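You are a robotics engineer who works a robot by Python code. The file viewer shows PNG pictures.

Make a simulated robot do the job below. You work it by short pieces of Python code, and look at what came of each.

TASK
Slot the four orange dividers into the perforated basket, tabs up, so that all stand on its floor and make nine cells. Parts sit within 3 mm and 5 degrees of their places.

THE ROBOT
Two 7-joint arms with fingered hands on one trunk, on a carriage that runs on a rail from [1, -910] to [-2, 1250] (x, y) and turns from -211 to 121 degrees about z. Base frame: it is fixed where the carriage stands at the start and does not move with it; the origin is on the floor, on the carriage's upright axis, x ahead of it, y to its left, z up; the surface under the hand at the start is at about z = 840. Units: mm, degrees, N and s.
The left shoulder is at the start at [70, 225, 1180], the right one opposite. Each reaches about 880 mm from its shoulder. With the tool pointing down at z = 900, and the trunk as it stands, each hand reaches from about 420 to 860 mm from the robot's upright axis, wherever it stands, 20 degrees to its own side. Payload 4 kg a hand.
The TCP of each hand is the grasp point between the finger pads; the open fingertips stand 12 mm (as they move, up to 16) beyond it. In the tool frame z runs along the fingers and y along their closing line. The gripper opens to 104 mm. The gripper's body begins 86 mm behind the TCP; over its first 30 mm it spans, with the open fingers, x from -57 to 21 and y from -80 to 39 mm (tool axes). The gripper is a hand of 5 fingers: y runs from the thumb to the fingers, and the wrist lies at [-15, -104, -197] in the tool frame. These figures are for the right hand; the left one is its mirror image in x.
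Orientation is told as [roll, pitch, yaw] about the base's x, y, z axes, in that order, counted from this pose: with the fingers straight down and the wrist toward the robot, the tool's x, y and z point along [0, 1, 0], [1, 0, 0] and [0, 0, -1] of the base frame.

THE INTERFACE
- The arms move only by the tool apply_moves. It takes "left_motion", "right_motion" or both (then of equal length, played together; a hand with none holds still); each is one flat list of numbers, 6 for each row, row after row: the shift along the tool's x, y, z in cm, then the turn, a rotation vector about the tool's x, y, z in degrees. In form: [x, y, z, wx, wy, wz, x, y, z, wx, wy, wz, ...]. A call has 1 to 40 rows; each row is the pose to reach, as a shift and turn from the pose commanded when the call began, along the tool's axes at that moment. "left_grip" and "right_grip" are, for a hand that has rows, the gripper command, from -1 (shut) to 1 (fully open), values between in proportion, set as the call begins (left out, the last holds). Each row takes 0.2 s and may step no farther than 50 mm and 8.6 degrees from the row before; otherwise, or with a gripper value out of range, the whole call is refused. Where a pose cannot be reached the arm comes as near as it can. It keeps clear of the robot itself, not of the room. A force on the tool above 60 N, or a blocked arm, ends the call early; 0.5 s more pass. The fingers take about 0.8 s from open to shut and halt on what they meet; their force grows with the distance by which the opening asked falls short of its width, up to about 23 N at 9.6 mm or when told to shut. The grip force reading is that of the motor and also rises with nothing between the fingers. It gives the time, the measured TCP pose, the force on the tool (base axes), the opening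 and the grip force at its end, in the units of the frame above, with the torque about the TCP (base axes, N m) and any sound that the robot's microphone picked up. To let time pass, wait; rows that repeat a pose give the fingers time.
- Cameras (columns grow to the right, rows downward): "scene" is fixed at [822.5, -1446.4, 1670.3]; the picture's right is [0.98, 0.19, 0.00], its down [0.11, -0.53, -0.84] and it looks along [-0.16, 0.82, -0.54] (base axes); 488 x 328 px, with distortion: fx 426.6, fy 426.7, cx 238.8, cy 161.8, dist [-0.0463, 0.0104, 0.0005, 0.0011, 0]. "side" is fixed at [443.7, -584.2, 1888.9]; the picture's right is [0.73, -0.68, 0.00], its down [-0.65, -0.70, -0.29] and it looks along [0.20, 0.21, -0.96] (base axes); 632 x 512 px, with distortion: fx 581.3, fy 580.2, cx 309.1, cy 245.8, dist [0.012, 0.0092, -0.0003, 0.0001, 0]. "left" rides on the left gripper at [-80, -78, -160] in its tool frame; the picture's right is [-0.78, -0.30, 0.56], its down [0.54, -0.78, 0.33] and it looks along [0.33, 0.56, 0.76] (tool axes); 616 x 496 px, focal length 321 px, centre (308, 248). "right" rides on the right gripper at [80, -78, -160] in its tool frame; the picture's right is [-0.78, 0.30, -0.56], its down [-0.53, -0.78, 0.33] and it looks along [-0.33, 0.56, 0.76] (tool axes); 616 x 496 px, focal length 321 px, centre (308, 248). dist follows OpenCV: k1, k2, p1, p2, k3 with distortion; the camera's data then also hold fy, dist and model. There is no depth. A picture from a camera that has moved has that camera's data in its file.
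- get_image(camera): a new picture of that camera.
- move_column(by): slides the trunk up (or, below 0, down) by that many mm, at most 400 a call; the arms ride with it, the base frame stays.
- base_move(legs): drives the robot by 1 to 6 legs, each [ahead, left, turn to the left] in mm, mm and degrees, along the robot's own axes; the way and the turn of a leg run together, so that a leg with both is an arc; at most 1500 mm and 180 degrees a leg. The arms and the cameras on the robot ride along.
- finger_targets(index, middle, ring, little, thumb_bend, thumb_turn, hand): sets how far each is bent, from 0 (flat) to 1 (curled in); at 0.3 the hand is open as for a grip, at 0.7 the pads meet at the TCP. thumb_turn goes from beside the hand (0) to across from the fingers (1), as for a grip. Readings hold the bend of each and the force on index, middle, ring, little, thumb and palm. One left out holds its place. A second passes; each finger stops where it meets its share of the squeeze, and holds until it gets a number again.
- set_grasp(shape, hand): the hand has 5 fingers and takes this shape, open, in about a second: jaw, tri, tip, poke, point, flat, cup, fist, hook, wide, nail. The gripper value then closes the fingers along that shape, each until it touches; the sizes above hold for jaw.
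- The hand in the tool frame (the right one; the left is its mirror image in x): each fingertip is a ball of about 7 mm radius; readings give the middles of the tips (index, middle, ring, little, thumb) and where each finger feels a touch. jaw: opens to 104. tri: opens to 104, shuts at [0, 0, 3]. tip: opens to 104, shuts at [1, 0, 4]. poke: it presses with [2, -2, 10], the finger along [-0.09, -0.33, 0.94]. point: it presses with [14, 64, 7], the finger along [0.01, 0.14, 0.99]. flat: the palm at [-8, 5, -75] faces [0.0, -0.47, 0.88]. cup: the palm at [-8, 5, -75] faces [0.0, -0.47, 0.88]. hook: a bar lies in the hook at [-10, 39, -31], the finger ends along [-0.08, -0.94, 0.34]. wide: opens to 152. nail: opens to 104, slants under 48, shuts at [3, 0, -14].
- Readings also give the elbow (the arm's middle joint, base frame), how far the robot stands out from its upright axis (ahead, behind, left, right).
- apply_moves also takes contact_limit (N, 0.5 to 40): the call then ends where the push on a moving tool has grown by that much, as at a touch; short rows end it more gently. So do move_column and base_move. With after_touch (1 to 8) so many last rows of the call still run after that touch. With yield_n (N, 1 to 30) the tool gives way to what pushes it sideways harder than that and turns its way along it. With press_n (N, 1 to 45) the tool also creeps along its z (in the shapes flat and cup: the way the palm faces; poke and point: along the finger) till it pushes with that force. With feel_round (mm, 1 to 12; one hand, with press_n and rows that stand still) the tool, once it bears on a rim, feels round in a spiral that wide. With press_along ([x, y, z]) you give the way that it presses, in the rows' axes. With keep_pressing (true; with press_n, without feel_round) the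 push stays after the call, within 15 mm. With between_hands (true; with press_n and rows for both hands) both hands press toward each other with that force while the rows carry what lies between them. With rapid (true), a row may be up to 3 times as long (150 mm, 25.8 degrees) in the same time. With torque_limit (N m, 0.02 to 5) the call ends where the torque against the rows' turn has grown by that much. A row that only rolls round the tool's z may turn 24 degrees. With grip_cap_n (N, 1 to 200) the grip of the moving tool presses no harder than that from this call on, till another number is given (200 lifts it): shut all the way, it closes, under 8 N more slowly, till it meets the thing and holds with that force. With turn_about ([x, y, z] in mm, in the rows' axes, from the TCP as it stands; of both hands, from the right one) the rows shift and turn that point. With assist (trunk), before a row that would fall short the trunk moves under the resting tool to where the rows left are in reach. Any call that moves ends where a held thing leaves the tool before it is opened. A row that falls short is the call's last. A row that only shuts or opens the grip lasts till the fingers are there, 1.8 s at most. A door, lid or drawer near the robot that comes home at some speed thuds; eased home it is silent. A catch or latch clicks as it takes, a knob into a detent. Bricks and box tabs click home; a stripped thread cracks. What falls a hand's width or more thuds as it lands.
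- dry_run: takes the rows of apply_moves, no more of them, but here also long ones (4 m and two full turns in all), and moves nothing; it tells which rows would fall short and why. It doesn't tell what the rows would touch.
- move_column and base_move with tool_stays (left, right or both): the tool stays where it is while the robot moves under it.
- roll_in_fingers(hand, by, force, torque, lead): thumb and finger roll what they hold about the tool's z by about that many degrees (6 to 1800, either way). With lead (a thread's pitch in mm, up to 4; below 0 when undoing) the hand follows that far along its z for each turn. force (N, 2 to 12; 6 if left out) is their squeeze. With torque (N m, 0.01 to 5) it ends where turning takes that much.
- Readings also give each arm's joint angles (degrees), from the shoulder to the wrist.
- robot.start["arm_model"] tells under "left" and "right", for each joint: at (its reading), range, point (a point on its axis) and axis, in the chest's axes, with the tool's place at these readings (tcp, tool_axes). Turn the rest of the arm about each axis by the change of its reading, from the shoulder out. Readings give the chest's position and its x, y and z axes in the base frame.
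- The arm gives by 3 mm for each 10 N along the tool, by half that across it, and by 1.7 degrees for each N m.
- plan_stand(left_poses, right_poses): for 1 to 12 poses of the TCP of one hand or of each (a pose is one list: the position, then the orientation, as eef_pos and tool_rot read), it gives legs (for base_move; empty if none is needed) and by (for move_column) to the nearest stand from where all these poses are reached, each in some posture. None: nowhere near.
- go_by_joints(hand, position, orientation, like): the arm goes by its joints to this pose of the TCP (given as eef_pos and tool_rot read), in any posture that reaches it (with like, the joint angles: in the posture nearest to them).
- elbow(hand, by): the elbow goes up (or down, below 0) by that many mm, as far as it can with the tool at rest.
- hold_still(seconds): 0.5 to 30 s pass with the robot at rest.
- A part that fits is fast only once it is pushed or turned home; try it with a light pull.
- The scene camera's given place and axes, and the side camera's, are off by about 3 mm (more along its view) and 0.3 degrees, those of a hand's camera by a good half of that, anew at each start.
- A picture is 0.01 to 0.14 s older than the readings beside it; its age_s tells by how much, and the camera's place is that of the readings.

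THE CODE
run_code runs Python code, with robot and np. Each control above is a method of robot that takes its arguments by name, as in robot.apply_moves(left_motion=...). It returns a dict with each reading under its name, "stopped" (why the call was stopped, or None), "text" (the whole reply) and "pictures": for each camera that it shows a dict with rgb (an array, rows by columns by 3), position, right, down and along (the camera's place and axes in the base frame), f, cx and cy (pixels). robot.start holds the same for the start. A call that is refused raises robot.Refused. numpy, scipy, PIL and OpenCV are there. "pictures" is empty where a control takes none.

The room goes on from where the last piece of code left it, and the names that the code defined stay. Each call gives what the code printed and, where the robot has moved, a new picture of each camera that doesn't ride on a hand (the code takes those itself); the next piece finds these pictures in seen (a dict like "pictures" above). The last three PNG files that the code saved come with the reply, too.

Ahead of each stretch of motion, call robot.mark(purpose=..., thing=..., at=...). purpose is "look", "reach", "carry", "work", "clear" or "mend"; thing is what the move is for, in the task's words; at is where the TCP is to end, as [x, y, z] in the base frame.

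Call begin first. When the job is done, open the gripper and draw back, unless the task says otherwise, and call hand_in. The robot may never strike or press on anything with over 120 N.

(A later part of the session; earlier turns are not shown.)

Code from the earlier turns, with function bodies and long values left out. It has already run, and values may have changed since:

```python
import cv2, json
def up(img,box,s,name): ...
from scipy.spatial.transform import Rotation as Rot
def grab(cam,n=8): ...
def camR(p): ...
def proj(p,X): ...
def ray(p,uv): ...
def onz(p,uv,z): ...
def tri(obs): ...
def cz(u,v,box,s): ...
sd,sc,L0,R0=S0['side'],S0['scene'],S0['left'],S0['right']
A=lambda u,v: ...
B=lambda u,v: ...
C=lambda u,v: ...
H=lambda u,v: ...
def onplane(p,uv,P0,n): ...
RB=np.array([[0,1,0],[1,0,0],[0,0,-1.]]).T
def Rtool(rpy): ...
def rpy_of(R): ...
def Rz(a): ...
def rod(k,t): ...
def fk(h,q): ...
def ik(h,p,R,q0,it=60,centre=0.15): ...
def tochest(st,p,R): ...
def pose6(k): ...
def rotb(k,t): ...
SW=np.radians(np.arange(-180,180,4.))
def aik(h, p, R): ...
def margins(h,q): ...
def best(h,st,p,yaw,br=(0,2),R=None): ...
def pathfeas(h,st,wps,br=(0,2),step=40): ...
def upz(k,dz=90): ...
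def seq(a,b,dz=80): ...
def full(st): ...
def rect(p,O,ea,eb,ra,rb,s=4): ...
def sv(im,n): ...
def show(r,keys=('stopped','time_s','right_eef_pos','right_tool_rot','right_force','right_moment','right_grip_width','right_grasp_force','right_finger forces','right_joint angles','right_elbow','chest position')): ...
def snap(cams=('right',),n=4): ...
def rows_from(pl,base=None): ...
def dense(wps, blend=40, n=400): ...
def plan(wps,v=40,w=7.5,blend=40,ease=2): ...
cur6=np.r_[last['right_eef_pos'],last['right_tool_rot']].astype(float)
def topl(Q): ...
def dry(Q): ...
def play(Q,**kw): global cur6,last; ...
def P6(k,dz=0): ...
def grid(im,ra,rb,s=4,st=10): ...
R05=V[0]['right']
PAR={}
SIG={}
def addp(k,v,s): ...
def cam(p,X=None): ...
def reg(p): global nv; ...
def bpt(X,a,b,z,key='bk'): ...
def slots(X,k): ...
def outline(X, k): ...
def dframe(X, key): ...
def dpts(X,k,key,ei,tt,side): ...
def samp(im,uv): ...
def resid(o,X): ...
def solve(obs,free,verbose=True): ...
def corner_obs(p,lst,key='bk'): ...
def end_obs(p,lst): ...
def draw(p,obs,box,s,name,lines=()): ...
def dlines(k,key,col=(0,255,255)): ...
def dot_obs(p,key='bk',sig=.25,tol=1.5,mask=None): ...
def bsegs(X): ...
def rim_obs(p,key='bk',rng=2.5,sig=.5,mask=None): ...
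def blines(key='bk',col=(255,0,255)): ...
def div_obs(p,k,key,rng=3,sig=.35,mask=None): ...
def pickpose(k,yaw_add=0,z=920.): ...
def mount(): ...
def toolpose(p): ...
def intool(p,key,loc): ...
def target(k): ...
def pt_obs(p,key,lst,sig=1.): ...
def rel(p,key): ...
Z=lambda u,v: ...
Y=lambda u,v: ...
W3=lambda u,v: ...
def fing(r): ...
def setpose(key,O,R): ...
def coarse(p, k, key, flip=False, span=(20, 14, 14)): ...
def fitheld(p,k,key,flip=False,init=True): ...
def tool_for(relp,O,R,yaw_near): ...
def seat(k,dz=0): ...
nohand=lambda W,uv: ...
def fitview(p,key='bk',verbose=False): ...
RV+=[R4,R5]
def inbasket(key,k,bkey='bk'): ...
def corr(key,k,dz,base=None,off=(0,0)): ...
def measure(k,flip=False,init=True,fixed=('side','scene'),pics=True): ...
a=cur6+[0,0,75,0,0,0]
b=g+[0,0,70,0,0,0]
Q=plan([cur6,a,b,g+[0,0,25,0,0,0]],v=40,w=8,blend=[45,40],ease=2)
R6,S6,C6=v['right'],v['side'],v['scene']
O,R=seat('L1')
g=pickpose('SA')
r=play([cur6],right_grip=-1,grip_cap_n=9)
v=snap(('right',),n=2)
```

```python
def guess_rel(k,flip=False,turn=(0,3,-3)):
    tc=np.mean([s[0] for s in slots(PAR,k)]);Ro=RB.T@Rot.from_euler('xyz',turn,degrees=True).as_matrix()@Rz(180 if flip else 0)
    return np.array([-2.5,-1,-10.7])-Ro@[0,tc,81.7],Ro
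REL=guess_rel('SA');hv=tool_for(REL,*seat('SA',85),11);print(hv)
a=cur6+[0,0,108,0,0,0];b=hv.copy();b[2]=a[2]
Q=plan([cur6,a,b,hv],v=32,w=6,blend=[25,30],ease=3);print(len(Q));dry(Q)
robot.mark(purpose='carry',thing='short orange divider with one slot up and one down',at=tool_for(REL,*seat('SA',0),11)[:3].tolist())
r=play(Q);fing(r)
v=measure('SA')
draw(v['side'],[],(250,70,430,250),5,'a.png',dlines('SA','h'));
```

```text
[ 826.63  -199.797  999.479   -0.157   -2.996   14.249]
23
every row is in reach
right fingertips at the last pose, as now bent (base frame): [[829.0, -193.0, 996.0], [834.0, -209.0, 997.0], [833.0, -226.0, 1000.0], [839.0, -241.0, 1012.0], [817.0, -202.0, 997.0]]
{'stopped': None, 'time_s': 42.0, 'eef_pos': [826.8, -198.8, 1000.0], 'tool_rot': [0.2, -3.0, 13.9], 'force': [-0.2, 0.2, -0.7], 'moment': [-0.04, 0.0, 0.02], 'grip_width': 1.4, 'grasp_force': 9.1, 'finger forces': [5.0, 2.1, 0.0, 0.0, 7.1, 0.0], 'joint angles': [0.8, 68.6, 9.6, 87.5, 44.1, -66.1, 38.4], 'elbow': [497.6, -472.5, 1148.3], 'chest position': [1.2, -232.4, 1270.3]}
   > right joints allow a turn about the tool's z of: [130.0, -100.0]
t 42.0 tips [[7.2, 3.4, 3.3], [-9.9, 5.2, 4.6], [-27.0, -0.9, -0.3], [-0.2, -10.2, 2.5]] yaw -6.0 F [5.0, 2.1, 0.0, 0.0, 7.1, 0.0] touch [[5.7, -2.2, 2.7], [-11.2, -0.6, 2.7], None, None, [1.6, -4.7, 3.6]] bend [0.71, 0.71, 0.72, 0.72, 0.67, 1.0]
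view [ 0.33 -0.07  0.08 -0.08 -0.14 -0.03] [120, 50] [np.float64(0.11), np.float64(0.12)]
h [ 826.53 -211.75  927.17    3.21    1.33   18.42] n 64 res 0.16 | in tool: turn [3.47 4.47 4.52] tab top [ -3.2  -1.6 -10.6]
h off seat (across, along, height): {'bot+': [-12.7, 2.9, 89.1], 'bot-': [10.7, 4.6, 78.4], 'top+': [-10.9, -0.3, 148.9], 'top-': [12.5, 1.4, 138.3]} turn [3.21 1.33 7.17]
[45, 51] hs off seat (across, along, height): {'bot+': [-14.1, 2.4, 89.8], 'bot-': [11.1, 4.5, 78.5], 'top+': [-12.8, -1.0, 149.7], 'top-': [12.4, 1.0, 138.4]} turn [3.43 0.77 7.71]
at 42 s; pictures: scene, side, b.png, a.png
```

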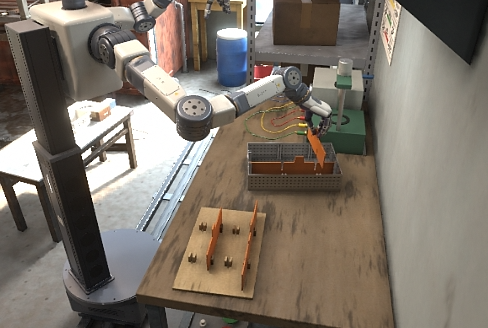

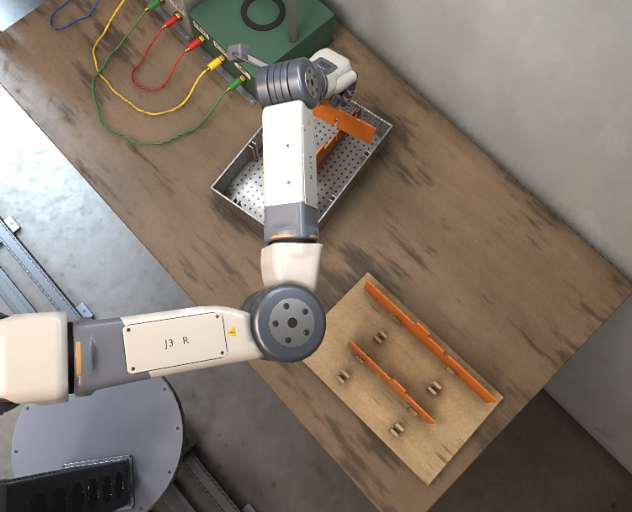

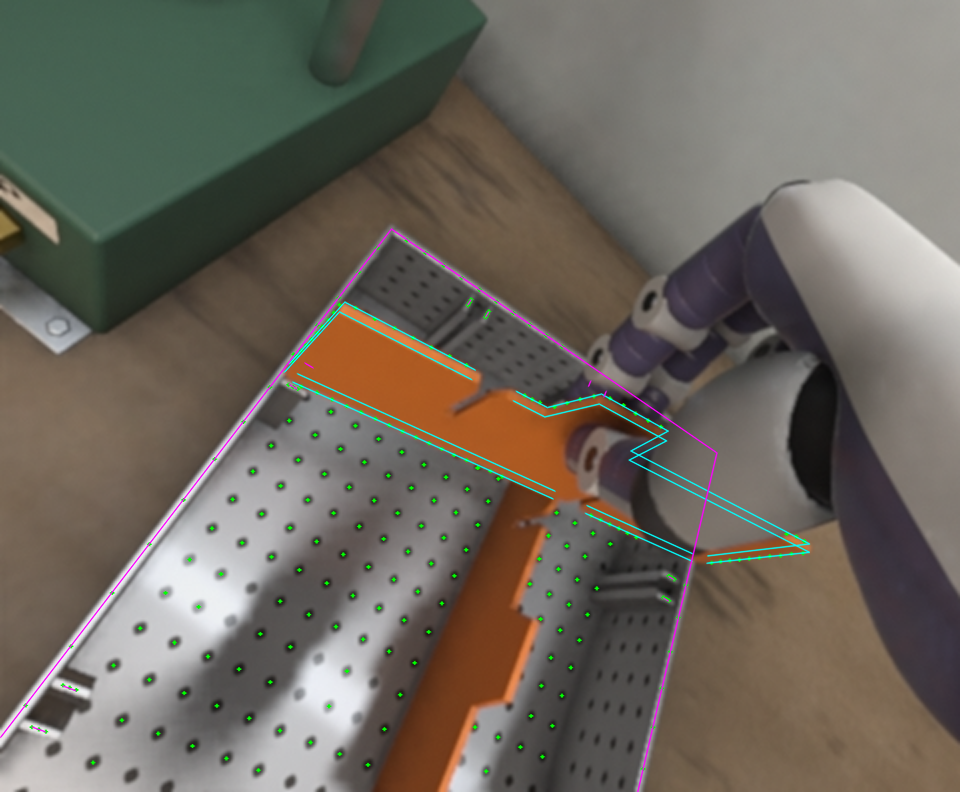

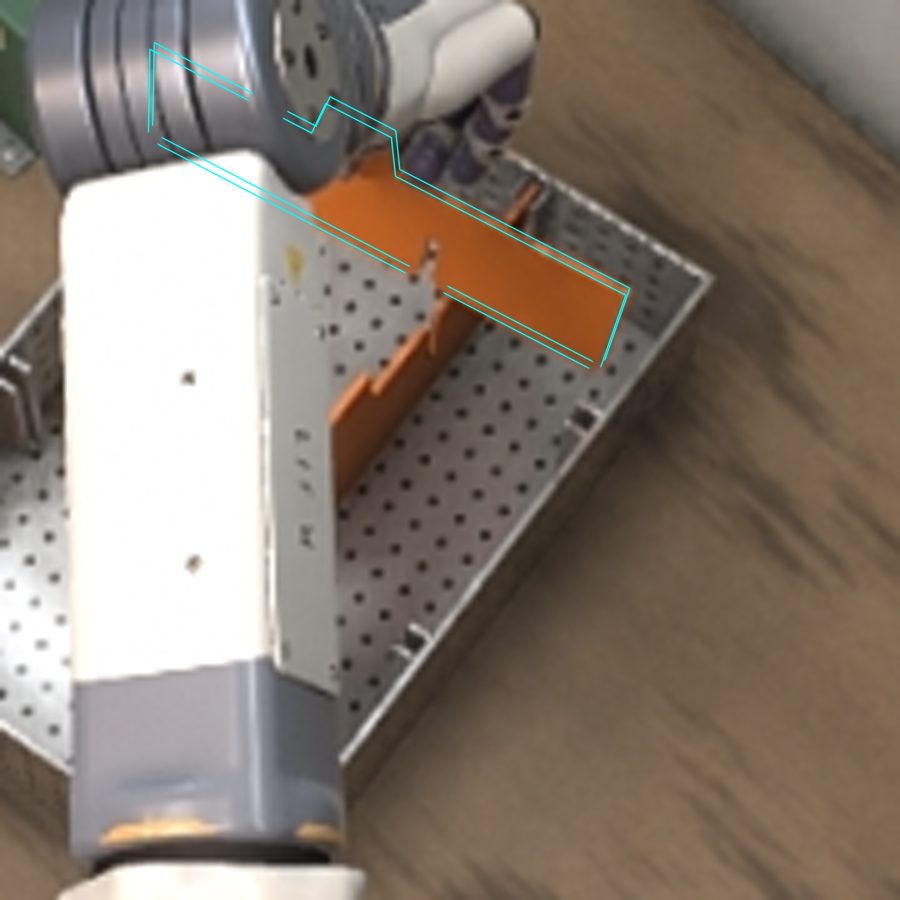

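```python
PAR['hm']=(PAR['h']*2+PAR['hs'])/3
g=corr('hm','SA',67);print(cur6,g)
r=play(plan([cur6,g],v=8,w=2.2,ease=2));fing(r)
v=measure('SA')
draw(v['side'],[],(250,70,430,250),5,'a.png',dlines('SA','h'));
```

```text
[ 826.63  -199.797  999.479   -0.157   -2.996   14.249] [ 827.799 -199.516  981.882   -3.355   -4.38     7.137]
{'stopped': None, 'time_s': 43.6, 'eef_pos': [828.1, -199.7, 982.1], 'tool_rot': [-3.2, -4.5, 7.0], 'force': [-0.7, -0.1, -0.5], 'moment': [0.01, -0.04, -0.01], 'grip_width': 1.5, 'grasp_force': 9.3, 'finger forces': [4.9, 2.5, 0.1, 0.0, 7.3, 0.0], 'joint angles': [5.5, 66.3, 3.1, 87.9, 34.0, -70.1, 47.3], 'elbow': [499.0, -456.5, 1137.1], 'chest position': [1.2, -232.3, 1270.3]}
   > right joints allow a turn about the tool's z of: [120.0, -110.0]
t 43.6 tips [[7.4, 2.2, 2.6], [-10.4, 4.2, 2.8], [-27.0, -0.9, -0.3], [-0.2, -10.2, 2.5]] yaw -6.4 F [4.9, 2.5, 0.1, 0.0, 7.3, 0.0] touch [[5.9, -3.0, 2.4], [-11.1, -1.7, 3.0], None, None, [1.0, -5.3, 3.3]] bend [0.71, 0.71, 0.72, 0.72, 0.67, 1.0]
view [-0.61 -1.09  0.73 -0.08 -0.14 -0.08] [103, 43] [np.float64(0.11), np.float64(0.18)]
h [ 829.34 -215.56  910.18   -1.15   -0.54    9.94] n 65 res 0.16 | in tool: turn [2.21 3.94 3.05] tab top [ -2.7  -2.  -10.2]
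h off seat (across, along, height): {'bot+': [3.2, -0.6, 64.9], 'bot-': [-1.2, -0.5, 68.7], 'top+': [2.6, 0.6, 124.8], 'top-': [-1.7, 0.7, 128.7]} turn [-1.15 -0.54 -1.31]
[50, 41] hs off seat (across, along, height): {'bot+': [2.8, -0.4, 64.8], 'bot-': [-0.3, -0.3, 69.0], 'top+': [1.9, 0.9, 124.8], 'top-': [-1.2, 1.0, 129.0]} turn [-1.27 -0.85 -0.91]
at 44 s; pictures: scene, side, b.png, a.png
```

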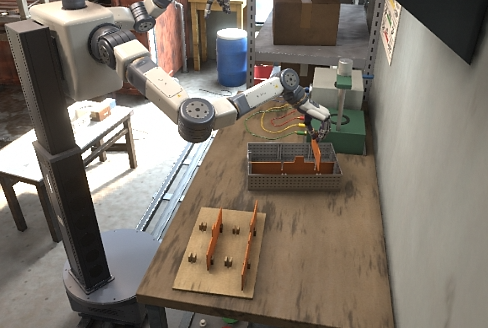

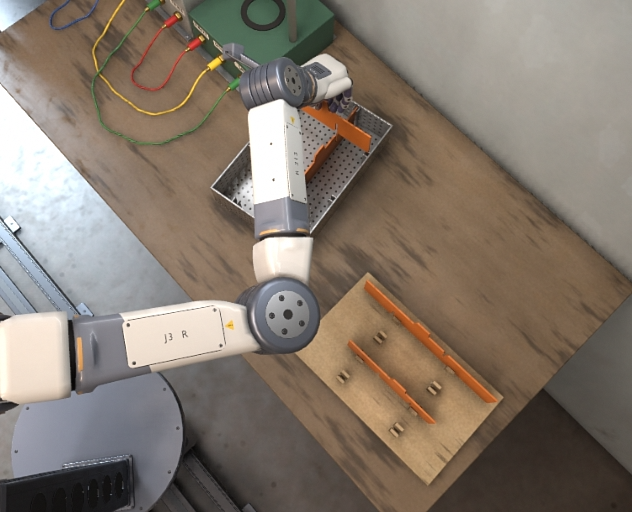

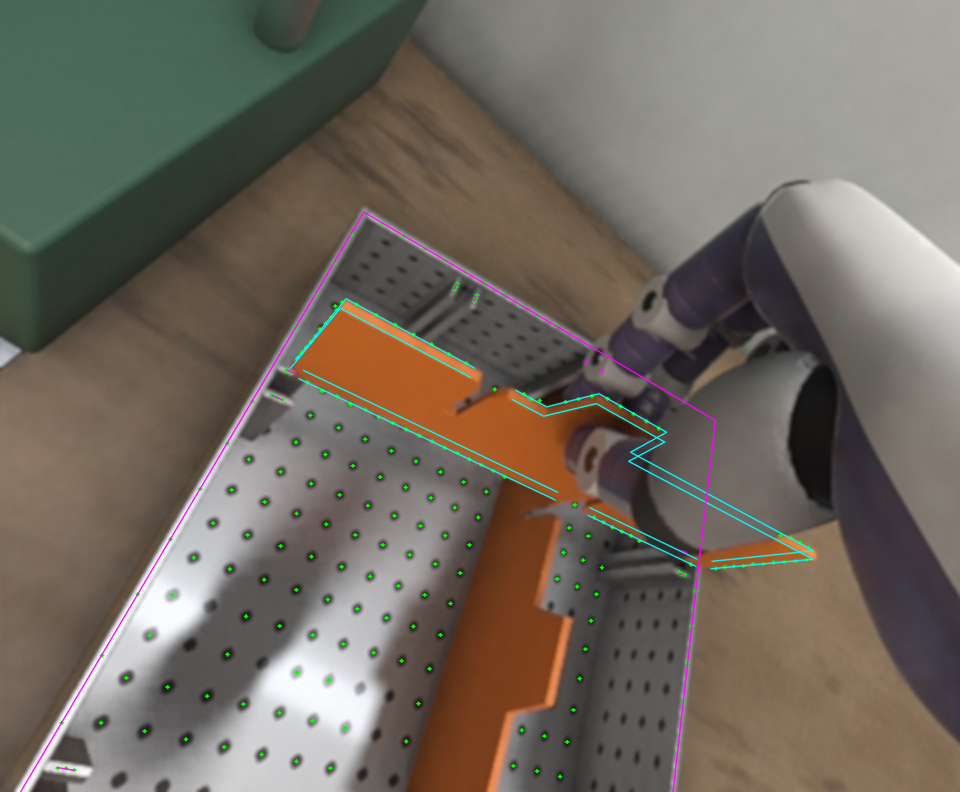

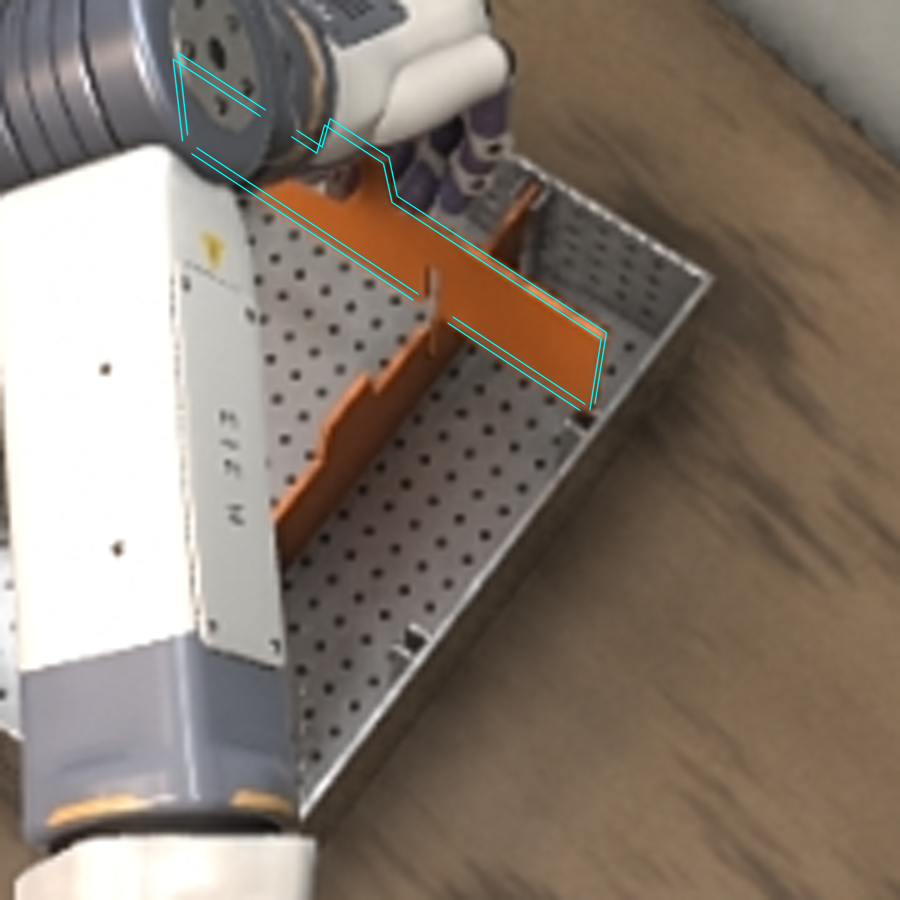

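```python
PAR['hm']=(PAR['h']+PAR['hs'])/2
g1=corr('hm','SA',65,off=(.2,.2));g2=corr('hm','SA',47,off=(.2,.2));print(cur6,g1,g2)
r=play([(cur6+g1)/2,g1]+list(plan([g1,g2],v=5,ease=1)),contact_limit=3);fing(r)
v=measure('SA')
draw(v['side'],[],(250,70,430,250),5,'a.png',dlines('SA','h'));
```

```text
[ 827.799 -199.516  981.882   -3.355   -4.38     7.137] [ 827.608 -200.407  980.359   -2.18    -3.621    8.174] [ 827.608 -200.407  962.359   -2.18    -3.621    8.174]
{'stopped': None, 'time_s': 45.4, 'eef_pos': [828.7, -200.7, 960.9], 'tool_rot': [-2.2, -3.5, 8.1], 'force': [0.3, -0.2, -0.2], 'moment': [-0.04, -0.03, -0.02], 'grip_width': 1.5, 'grasp_force': 8.9, 'finger forces': [4.8, 2.4, 0.0, 0.0, 7.4, 0.0], 'joint angles': [4.5, 65.1, 3.3, 86.1, 35.0, -67.4, 45.7], 'elbow': [495.1, -457.3, 1129.3], 'chest position': [1.3, -232.3, 1270.3]}
   > right joints allow a turn about the tool's z of: [120.0, -110.0]
t 45.4 tips [[7.4, 2.2, 2.6], [-10.4, 4.2, 2.8], [-27.0, -0.9, -0.3], [-0.2, -10.2, 2.5]] yaw -6.4 F [4.8, 2.4, 0.0, 0.0, 7.4, 0.0] touch [[6.5, -1.9, 2.4], [-11.1, -1.3, 3.2], None, None, [1.6, -4.5, 2.7]] bend [0.71, 0.71, 0.72, 0.72, 0.67, 1.0]
view [-0.67  0.92  0.23  0.03 -0.12  0.07] [108, 42] [np.float64(0.11), np.float64(0.18)]
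h [ 828.39 -215.64  891.09   -0.3     0.4    11.05] n 65 res 0.16 | in tool: turn [2.08 3.75 3.09] tab top [ -2.6  -2.1 -11. ]
h off seat (across, along, height): {'bot+': [0.4, -0.4, 47.2], 'bot-': [-0.3, -0.4, 48.2], 'top+': [0.8, -0.1, 107.2], 'top-': [0.2, -0.1, 108.2]} turn [-0.3  0.4 -0.2]
[51, 36] hs off seat (across, along, height): {'bot+': [0.1, -0.5, 46.4], 'bot-': [0.0, -0.5, 48.4], 'top+': [0.1, 0.1, 106.4], 'top-': [0.1, 0.1, 108.4]} turn [-0.6   0.04 -0.02]
at 45 s; pictures: scene, side, b.png, a.png
```

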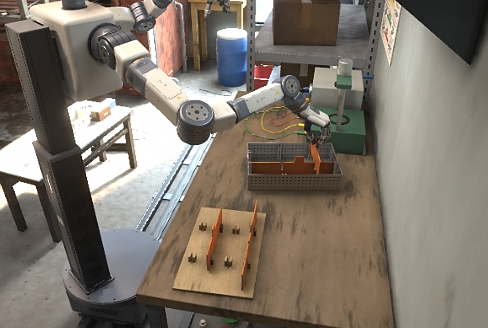

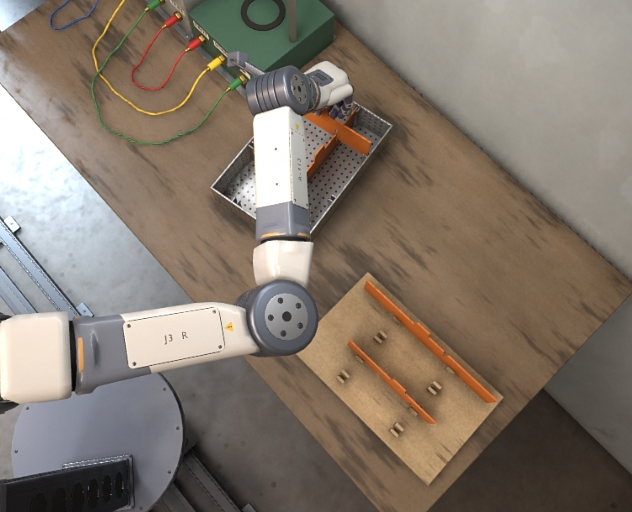

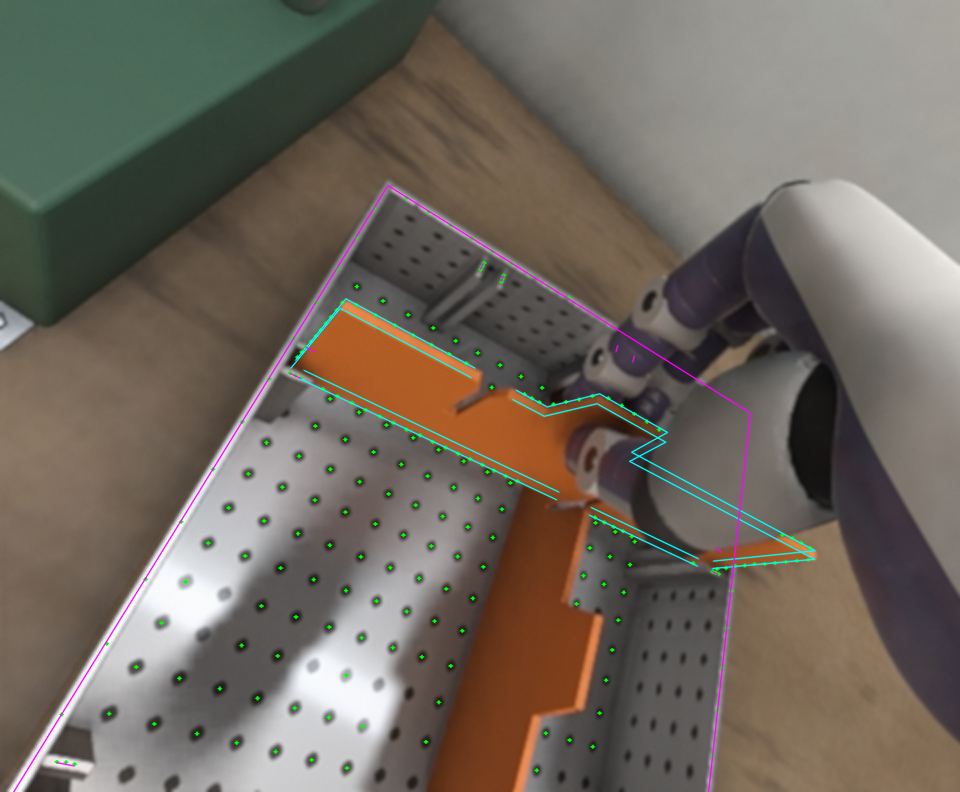

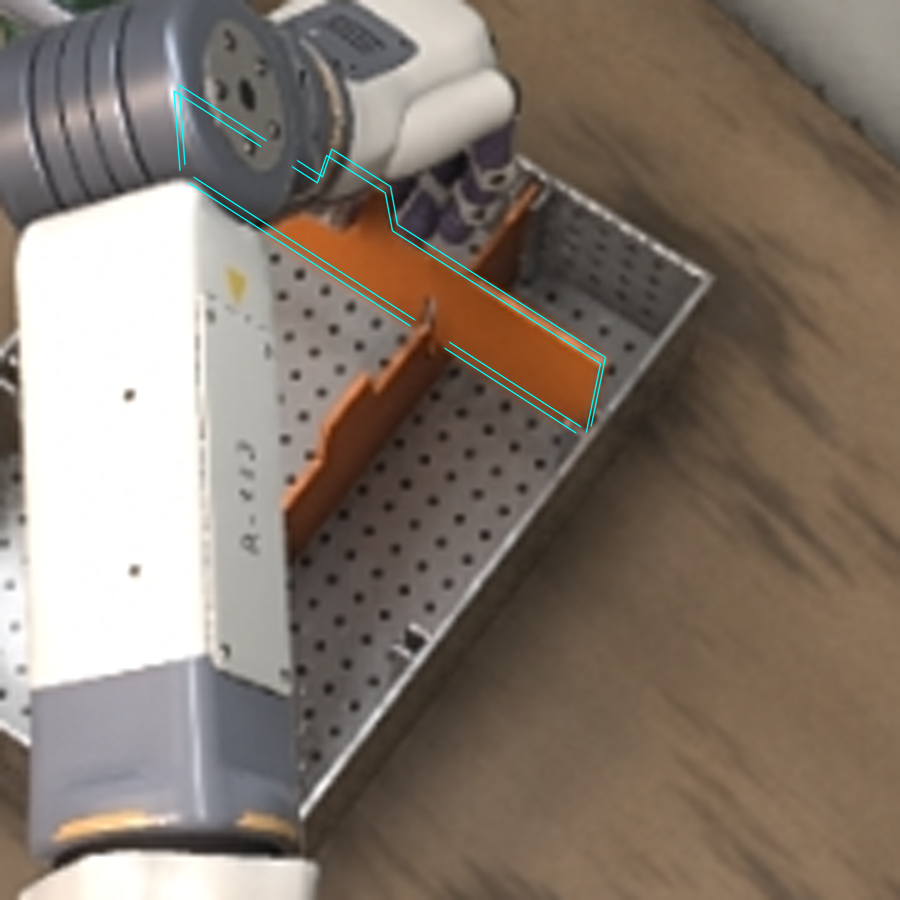

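```python
PAR['hm']=(PAR['h']+PAR['hs'])/2
g=corr('hm','SA',-1.5,off=(.3,.2));print(cur6,g)
g1=g.copy();g1[2]=cur6[2]-10
r=play(plan([cur6,g1,g],v=5,ease=1,blend=5),contact_limit=3);fing(r)
v=measure('SA',init=True)
draw(v['side'],[],(250,70,430,250),5,'a.png',dlines('SA','hs'));
```

```text
[ 827.608 -200.407  962.359   -2.18    -3.621    8.174] [ 827.527 -200.295  913.463   -1.718   -3.818    8.252]
{'stopped': None, 'time_s': 47.9, 'eef_pos': [827.8, -200.0, 914.6], 'tool_rot': [-1.6, -3.8, 8.1], 'force': [1.1, -0.6, 1.7], 'moment': [-0.01, 0.01, -0.01], 'grip_width': 1.6, 'grasp_force': 9.7, 'finger forces': [5.0, 2.6, 0.1, 0.1, 7.7, 0.0], 'joint angles': [3.3, 61.6, 0.9, 82.8, 31.4, -61.4, 47.2], 'elbow': [486.8, -454.3, 1110.1], 'chest position': [0.8, -232.1, 1271.3]}
   > right joints allow a turn about the tool's z of: [110.0, -100.0]
t 47.9 tips [[7.4, 2.2, 2.6], [-10.4, 4.2, 2.8], [-27.0, -0.9, -0.3], [-0.2, -10.2, 2.5]] yaw -6.4 F [5.0, 2.6, 0.1, 0.1, 7.7, 0.0] touch [[6.2, -2.6, 3.2], [-11.4, -1.0, 3.0], None, None, [1.1, -5.0, 3.3]] bend [0.71, 0.71, 0.72, 0.72, 0.67, 1.0]
view [-0.29 -0.02  0.96 -0.01 -0.09 -0.1 ] [86, 38] [np.float64(0.12), np.float64(0.18)]
h [ 837.91 -225.68  824.56   -0.97    2.56   10.66] n 57 res 0.19 | in tool: turn [0.92 6.48 2.81] tab top [-12.    8.    9.2]
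h off seat (across, along, height): {'bot+': [8.3, -12.2, -20.5], 'bot-': [6.5, -12.1, -17.3], 'top+': [11.0, -11.2, 39.5], 'top-': [9.2, -11.1, 42.7]} turn [-0.97  2.56 -0.58]
[23, 2] hs off seat (across, along, height): {'bot+': [9.3, -12.0, -19.6], 'bot-': [7.8, -12.0, -16.8], 'top+': [10.1, -11.2, 40.4], 'top-': [8.6, -11.1, 43.2]} turn [-0.85  0.75 -0.48]
at 48 s; pictures: scene, side, b.png, a.png
```

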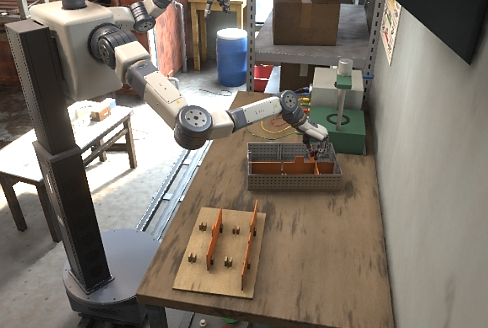

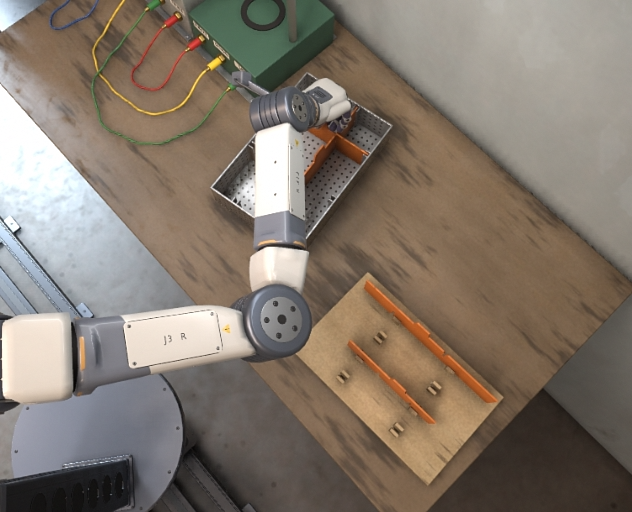

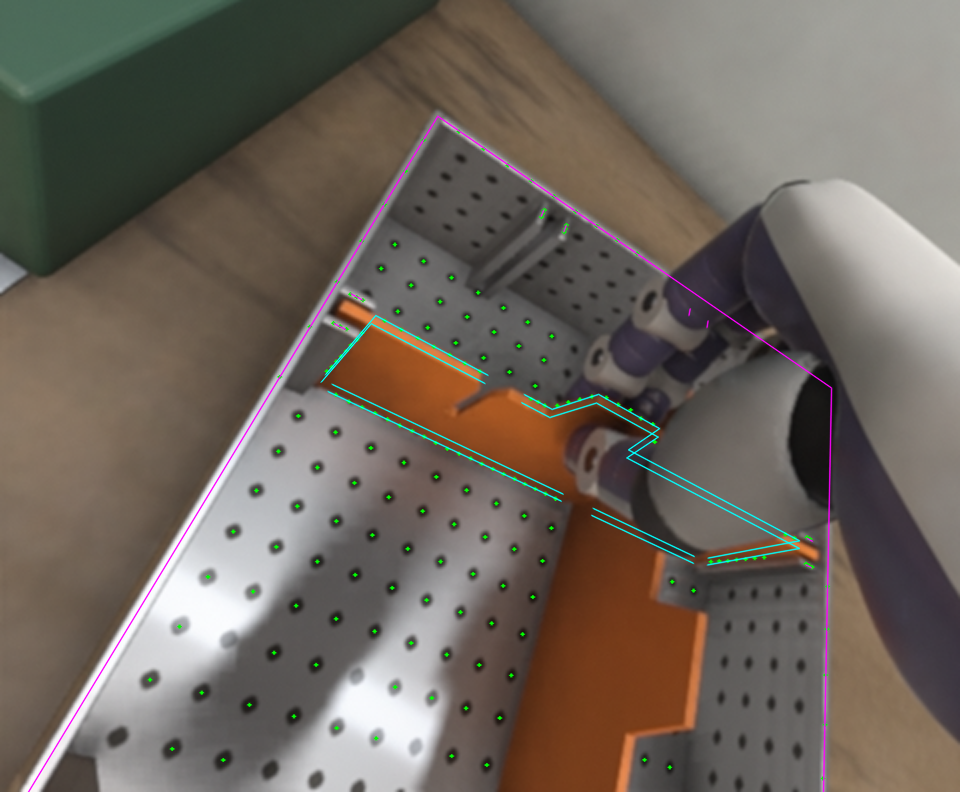

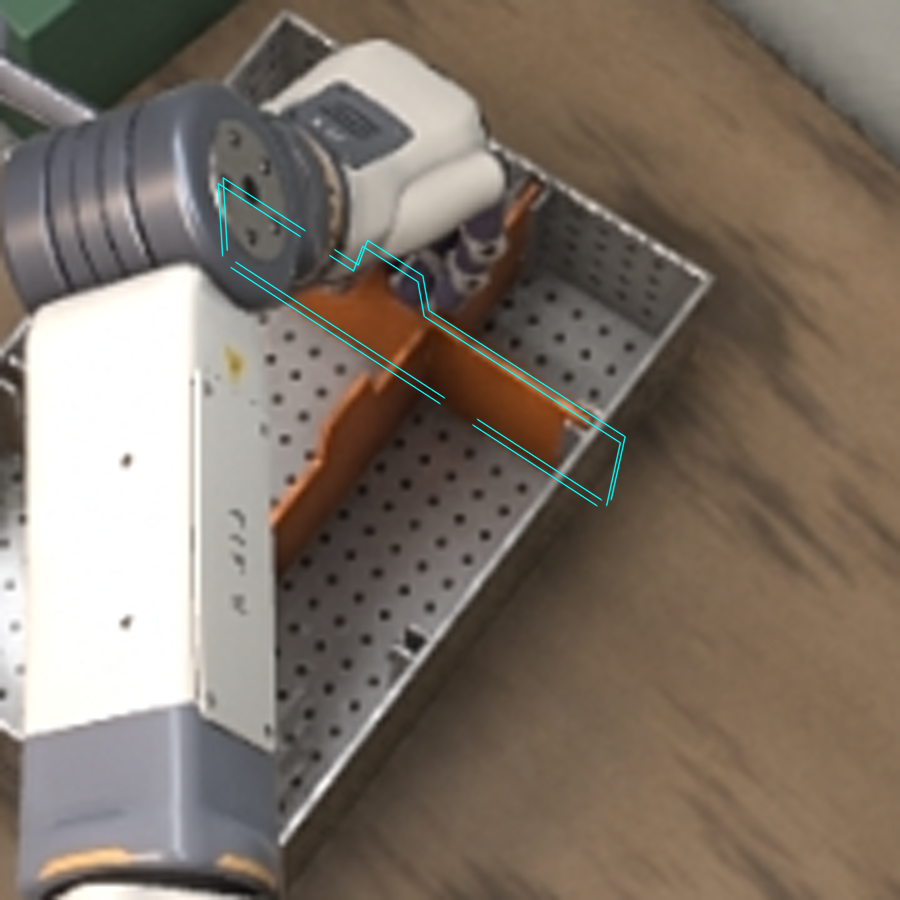

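```python
cL,cR,cS,cD=cam(L0),cam(R05),cam(sc),cam(sd)
im1=cv2.resize(L0['rgb'][60:260,160:420],None,fx=4,fy=4,interpolation=cv2.INTER_CUBIC);sv(im1,'a.png')
im2=cv2.resize(R05['rgb'][100:300,240:440],None,fx=5,fy=5,interpolation=cv2.INTER_CUBIC);sv(im2,'b.png')
im3=cv2.resize(sc['rgb'][50:160,295:385],None,fx=9,fy=9,interpolation=cv2.INTER_CUBIC);sv(im3,'c.png')
print('base front corner',tri([(cD,A(330,108)),(cL,H(767,447)),(cR,H(563,540))]))
print('column foot',tri([(cD,(293,40)),(cL,H(692,355))]))
def ikshow(p6,st=None):
    st=(-232.3,55,1270) if st is None else st
    q,e=aik('right',*tochest(st,p6[:3],Rtool(p6[3:])))
    m=margins('right',q)
    for b in range(4):
        ok=np.where(m[:,b]>3)[0]
        for i in ok[::3]: print(b,round(np.degrees(SW[i])),q[i,b].round(),(Rz(st[1])@e[i]+[0,st[0],st[2]]).round(),round(m[i,b]))
print('L2 place');ikshow(np.r_[765,-179,914,0,0,-78.8])
print('SB pick');ikshow(pickpose('SB',-180))
```

```text
base front corner (array([794.687, -54.839, 923.145]), [array([-0.3,  1. ]), array([-1.5, -0.7]), array([-0.1,  0.3])])
column foot (array([903.483, -41.774, 922.704]), [array([-0. , -0.3]), array([0.3, 0.1])])
L2 place
0 -132 [ 100.   54. -142.   66.   92.  -82.  144.] [ 564. -286. 1292.] 5
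0 -120 [  92.   58. -125.   66.   82.  -89.  144.] [ 565. -307. 1266.] 22
0 -108 [  81.   61. -105.   66.   72.  -96.  142.] [ 563. -323. 1236.] 19
0 -96 [  68.   62.  -84.   66.   62. -102.  139.] [ 557. -333. 1204.] 13
0 -84 [  55.   60.  -63.   66.   51. -107.  136.] [ 549. -337. 1171.] 8
0 0 [  38.   20.   24.   66.  -39. -112.   89.] [ 446. -206. 1031.] 3
0 12 [  41.   15.   33.   66.  -51. -107.   84.] [ 433. -174. 1034.] 8
0 24 [  45.   10.   43.   66.  -62. -102.   80.] [ 423. -143. 1045.] 13
0 36 [ 50.   5.  52.  66. -72. -95.  77.] [ 415. -115. 1061.] 20
0 48 [ 55.   2.  62.  66. -82. -89.  76.] [ 411.  -89. 1083.] 25
0 60 [ 61.  -1.  72.  66. -92. -82.  75.] [ 410.  -68. 1109.] 22
0 72 [  67.   -2.   83.   66. -102.  -75.   76.] [ 412.  -51. 1139.] 21
0 84 [  73.   -2.   93.   66. -113.  -69.   78.] [ 417.  -41. 1171.] 21
0 96 [  80.   -1.  103.   66. -124.  -63.   82.] [ 426.  -37. 1204.] 22
0 108 [  86.    1.  114.   66. -137.  -58.   87.] [ 437.  -40. 1236.] 24
0 120 [  91.    4.  124.   66. -150.  -54.   93.] [ 451.  -49. 1266.] 14
1 -132 [ 100.   54. -142.   66.  -88.   82.  -36.] [ 564. -286. 1292.] 5
1 -120 [  92.   58. -125.   66.  -98.   89.  -36.] [ 565. -307. 1266.] 22
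1 -108 [  81.   61. -105.   66. -108.   96.  -38.] [ 563. -323. 1236.] 19
1 -96 [  68.   62.  -84.   66. -118.  102.  -41.] [ 557. -333. 1204.] 13
1 -84 [  55.   60.  -63.   66. -129.  107.  -44.] [ 549. -337. 1171.] 8
1 0 [ 38.  20.  24.  66. 141. 112. -91.] [ 446. -206. 1031.] 3
1 12 [ 41.  15.  33.  66. 129. 107. -96.] [ 433. -174. 1034.] 8
1 24 [  45.   10.   43.   66.  118.  102. -100.] [ 423. -143. 1045.] 13
1 36 [  50.    5.   52.   66.  108.   95. -103.] [ 415. -115. 1061.] 20
1 48 [  55.    2.   62.   66.   98.   89. -104.] [ 411.  -89. 1083.] 25
1 60 [  61.   -1.   72.   66.   88.   82. -105.] [ 410.  -68. 1109.] 22
1 72 [  67.   -2.   83.   66.   78.   75. -104.] [ 412.  -51. 1139.] 21
1 84 [  73.   -2.   93.   66.   67.   69. -102.] [ 417.  -41. 1171.] 21
1 96 [ 80.  -1. 103.  66.  56.  63. -98.] [ 426.  -37. 1204.] 22
1 108 [ 86.   1. 114.  66.  43.  58. -93.] [ 437.  -40. 1236.] 24
1 120 [ 91.   4. 124.  66.  30.  54. -87.] [ 451.  -49. 1266.] 23
1 132 [ 96.   8. 133.  66.  15.  51. -79.] [ 466.  -65. 1292.] 14
1 144 [100.  12. 143.  66.  -0.  51. -70.] [ 482.  -85. 1314.] 4
SB pick
0 52 [  38.   49.  108.   62.  -85. -111.  110.] [ 515. -356. 1100.] 4
0 64 [  46.   51.  111.   62.  -95. -105.  110.] [ 530. -346. 1126.] 10
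0 76 [  55.   53.  115.   62. -105.  -98.  111.] [ 543. -342. 1155.] 17
0 88 [  65.   56.  117.   62. -115.  -92.  113.] [ 552. -343. 1186.] 23
0 100 [  74.   59.  120.   62. -125.  -87.  116.] [ 558. -349. 1216.] 27
0 112 [  85.   62.  121.   62. -135.  -82.  120.] [ 559. -361. 1246.] 26
0 124 [  96.   65.  121.   62. -146.  -78.  125.] [ 557. -378. 1273.] 18
0 136 [ 109.   68.  120.   62. -158.  -75.  131.] [ 551. -398. 1297.] 6
1 52 [ 38.  49. 108.  62.  95. 111. -70.] [ 515. -356. 1100.] 4
1 64 [ 46.  51. 111.  62.  85. 105. -70.] [ 530. -346. 1126.] 10
1 76 [ 55.  53. 115.  62.  75.  98. -69.] [ 543. -342. 1155.] 17
1 88 [ 65.  56. 117.  62.  65.  92. -67.] [ 552. -343. 1186.] 23
1 100 [ 74.  59. 120.  62.  55.  87. -64.] [ 558. -349. 1216.] 27
1 112 [ 85.  62. 121.  62.  45.  82. -60.] [ 559. -361. 1246.] 26
1 124 [ 96.  65. 121.  62.  34.  78. -55.] [ 557. -378. 1273.] 26
1 136 [109.  68. 120.  62.  22.  75. -49.] [ 551. -398. 1297.] 27
1 148 [124.  71. 116.  62.  10.  73. -43.] [ 541. -422. 1316.] 31
1 160 [142.  73. 110.  62.  -2.  73. -36.] [ 527. -448. 1330.] 28
1 172 [163.  75. 100.  62. -14.  74. -29.] [ 511. -475. 1337.] 7
2 -180 [ -2. 105. -88.  62. 158. -75. 155.] [ 500. -493. 1339.] 6
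2 -168 [  21.  105. -100.   62.  146.  -78.  161.] [ 481. -518. 1335.] 11
2 -156 [  42.  107. -109.   62.  135.  -82.  166.] [ 462. -542. 1326.] 6
3 -180 [ -2. 105. -88.  62. -22.  75. -25.] [ 500. -493. 1339.] 40
3 -168 [  21.  105. -100.   62.  -34.   78.  -19.] [ 481. -518. 1335.] 37
3 -156 [  42.  107. -109.   62.  -45.   82.  -14.] [ 462. -542. 1326.] 33
3 -144 [  60.  109. -116.   62.  -55.   87.  -10.] [ 442. -563. 1310.] 28
3 -132 [  75.  112. -120.   62.  -65.   92.   -7.] [ 424. -579. 1290.] 23
3 -120 [  88.  115. -121.   62.  -75.   98.   -5.] [ 408. -591. 1265.] 17
3 -108 [  99.  118. -121.   62.  -85.  105.   -4.] [ 394. -597. 1236.] 10
3 -96 [ 110.  121. -120.   62.  -96.  111.   -4.] [ 384. -598. 1206.] 4
3 152 [-51. 109. -66.  62.   6.  73. -40.] [ 536. -431. 1321.] 15
3 164 [-32. 106. -73.  62.  -6.  73. -34.] [ 522. -457. 1333.] 34
3 176 [-10. 105. -84.  62. -18.  74. -27.] [ 506. -484. 1338.] 41
at 48 s; pictures: a.png, b.png, c.png
```

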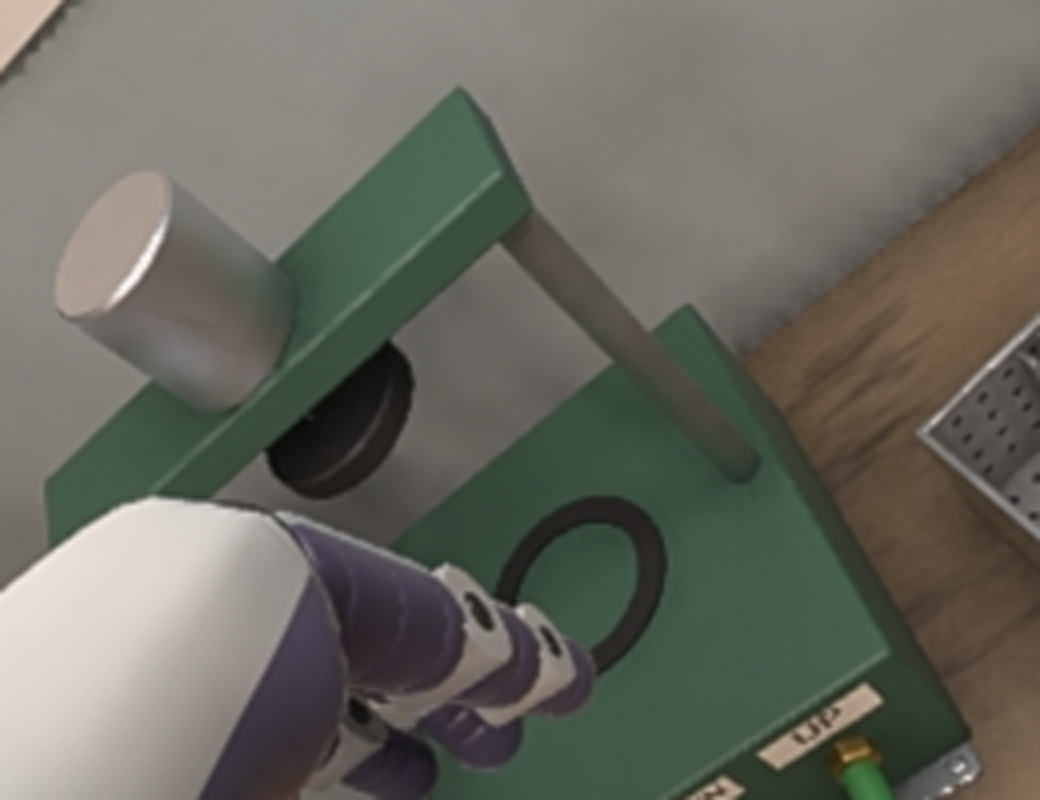

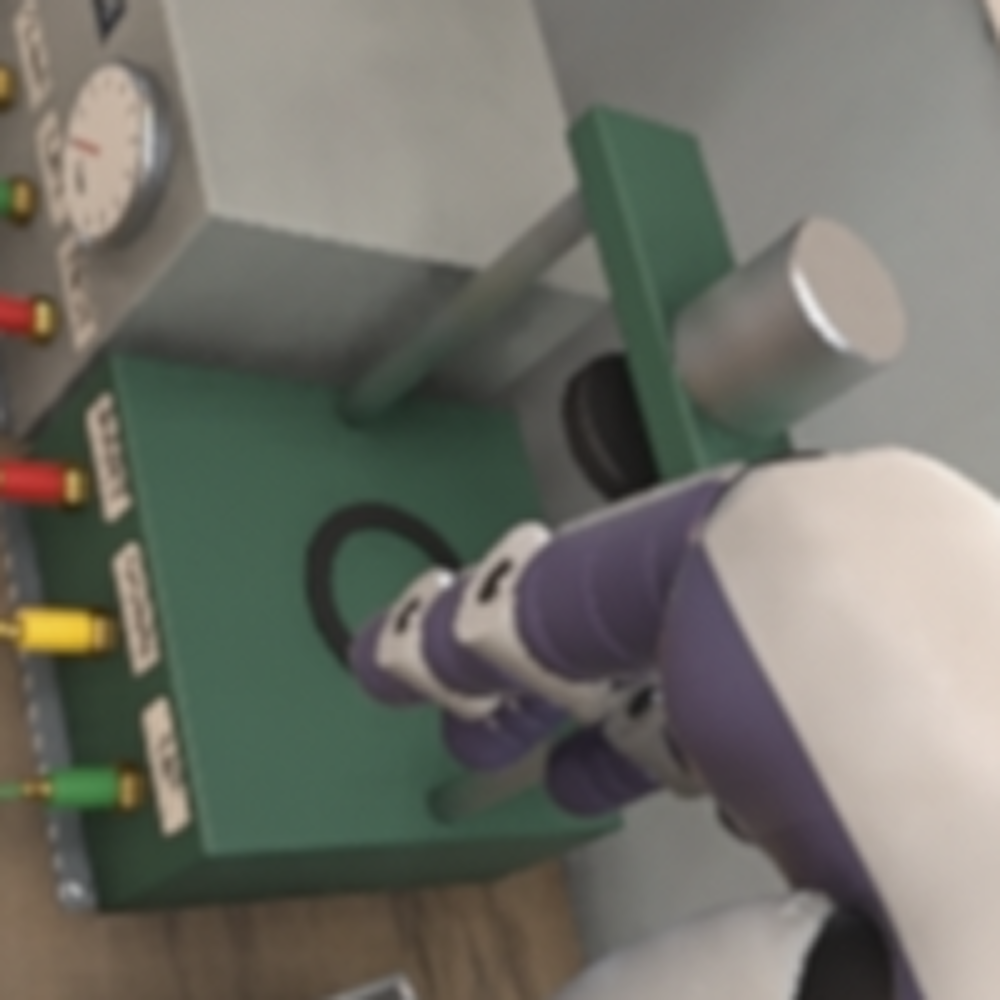

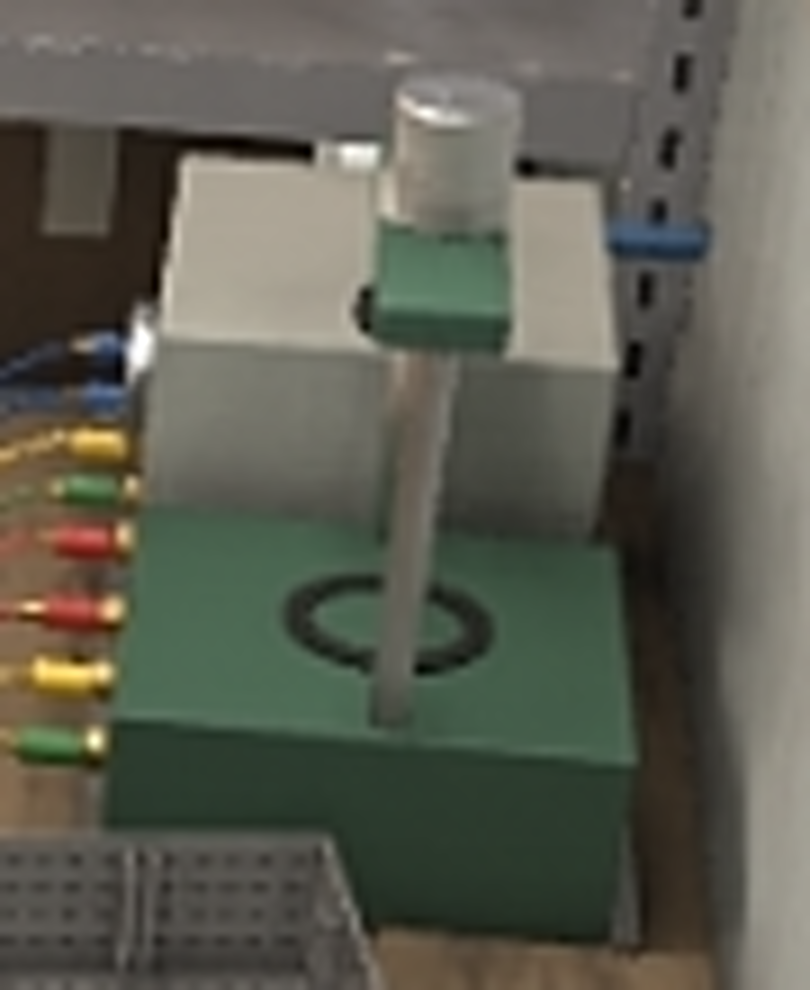

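```python
print('bar corner',tri([(cL,cz(502,173,(160,60),4)),(cS,cz(375,308,(295,50),9))]))
ST=(-232.3,55.,1270.)
def emu(Q,st):
    # poses as they would lie relative to the chest if it stood at st
    out=[]
    for q in Q:
        p,R=tochest(st,q[:3],Rtool(q[3:]));out.append((Rz(ST[1])@p+[0,ST[0],ST[2]],Rz(ST[1])@R))
    return out
def dryemu(Q,st,pre=[]):
    r=robot.dry_run(right_motion=rows_from(topl(pre)+emu(Q,st)));return r['text'].split('\n')[0]
def place6(k,yaw,turn=(0,4,0),dz=0):
    flip=abs((yaw-target(k)[1]+180)%360-180)>90
    return tool_for(guess_rel(k,flip,turn),*seat(k,dz),yaw)
U=lambda q,dz:q+[0,0,dz,0,0,0]
pL=pickpose('L2',180);qL=place6('L2',101);pS=pickpose('SB',180);qS=place6('SB',11);print(pL,qL,pS,qS)
pre=[U(cur6,70)]
for st in [(-400,55,1270),(-450,55,1270),(-500,55,1270),(-450,65,1270),(-500,65,1270),(-550,70,1270),(-450,55,1330),(-500,65,1330)]:
    a=np.r_[Rz(st[1]-ST[1])@(pre[0][:3]-[0,ST[0],ST[2]])+[0,st[0],st[2]],pre[0][3:5],pre[0][5]+st[1]-ST[1]]
    Q=[(a+U(pL,70))/2,U(pL,70),pL,U(pL,100),U(qL,100),qL,U(qL,70),U(pS,70),pS,U(pS,100),(U(pS,100)+U(qS,100))/2,U(qS,100),qS]
    print(st,dryemu(Q,st,pre))
pL0=pickpose('L2');qL0=place6('L2',-79)
for st in [(-550,55,1270),(-600,55,1270),(-650,55,1270),(-600,65,1270)]:
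    a=np.r_[Rz(st[1]-ST[1])@(pre[0][:3]-[0,ST[0],ST[2]])+[0,st[0],st[2]],pre[0][3:5],pre[0][5]+st[1]-ST[1]]
    Q=[(a+U(pS,70))/2,U(pS,70),pS,U(pS,100),(U(pS,100)+U(qS,100))/2,U(qS,100),qS]
    print('SB only',st,dryemu(Q,st,pre))
print(dryemu([U(pL0,70),pL0,U(pL0,100),U(qL0,100),qL0,U(qL0,70)],ST,pre))
```

```text
bar corner (array([ 875.893,  -53.828, 1108.642]), [array([0.3, 0.2]), array([ 0.1, -0.1])])
[ 681.423 -606.006  920.       0.       0.     182.611] [ 762.152 -177.621  914.515    0.      -4.     101.245] [ 587.419 -643.436  920.       0.       0.     182.66 ] [ 719.084 -221.23   914.515    0.      -4.      11.245]
(-400, 55, 1270) every row is in reach
(-450, 55, 1270) every row is in reach
(-500, 55, 1270) every row is in reach
(-450, 65, 1270) every row is in reach
(-500, 65, 1270) every row is in reach
(-550, 70, 1270) every row is in reach
(-450, 55, 1330) right hand would fall short: row 14 (row 14: joint 1, 2 at its end (1 is at the shoulder); short by 49.0 mm and 0.0 degrees; another posture of the arm reaches the last pose; with assist the robot looks for a place from which the rows are in reach)
(-500, 65, 1330) every row is in reach
SB only (-550, 55, 1270) every row is in reach
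SB only (-600, 55, 1270) every row is in reach
SB only (-650, 55, 1270) every row is in reach
SB only (-600, 65, 1270) every row is in reach
every row is in reach
at 48 s; pictures: scene, side
```

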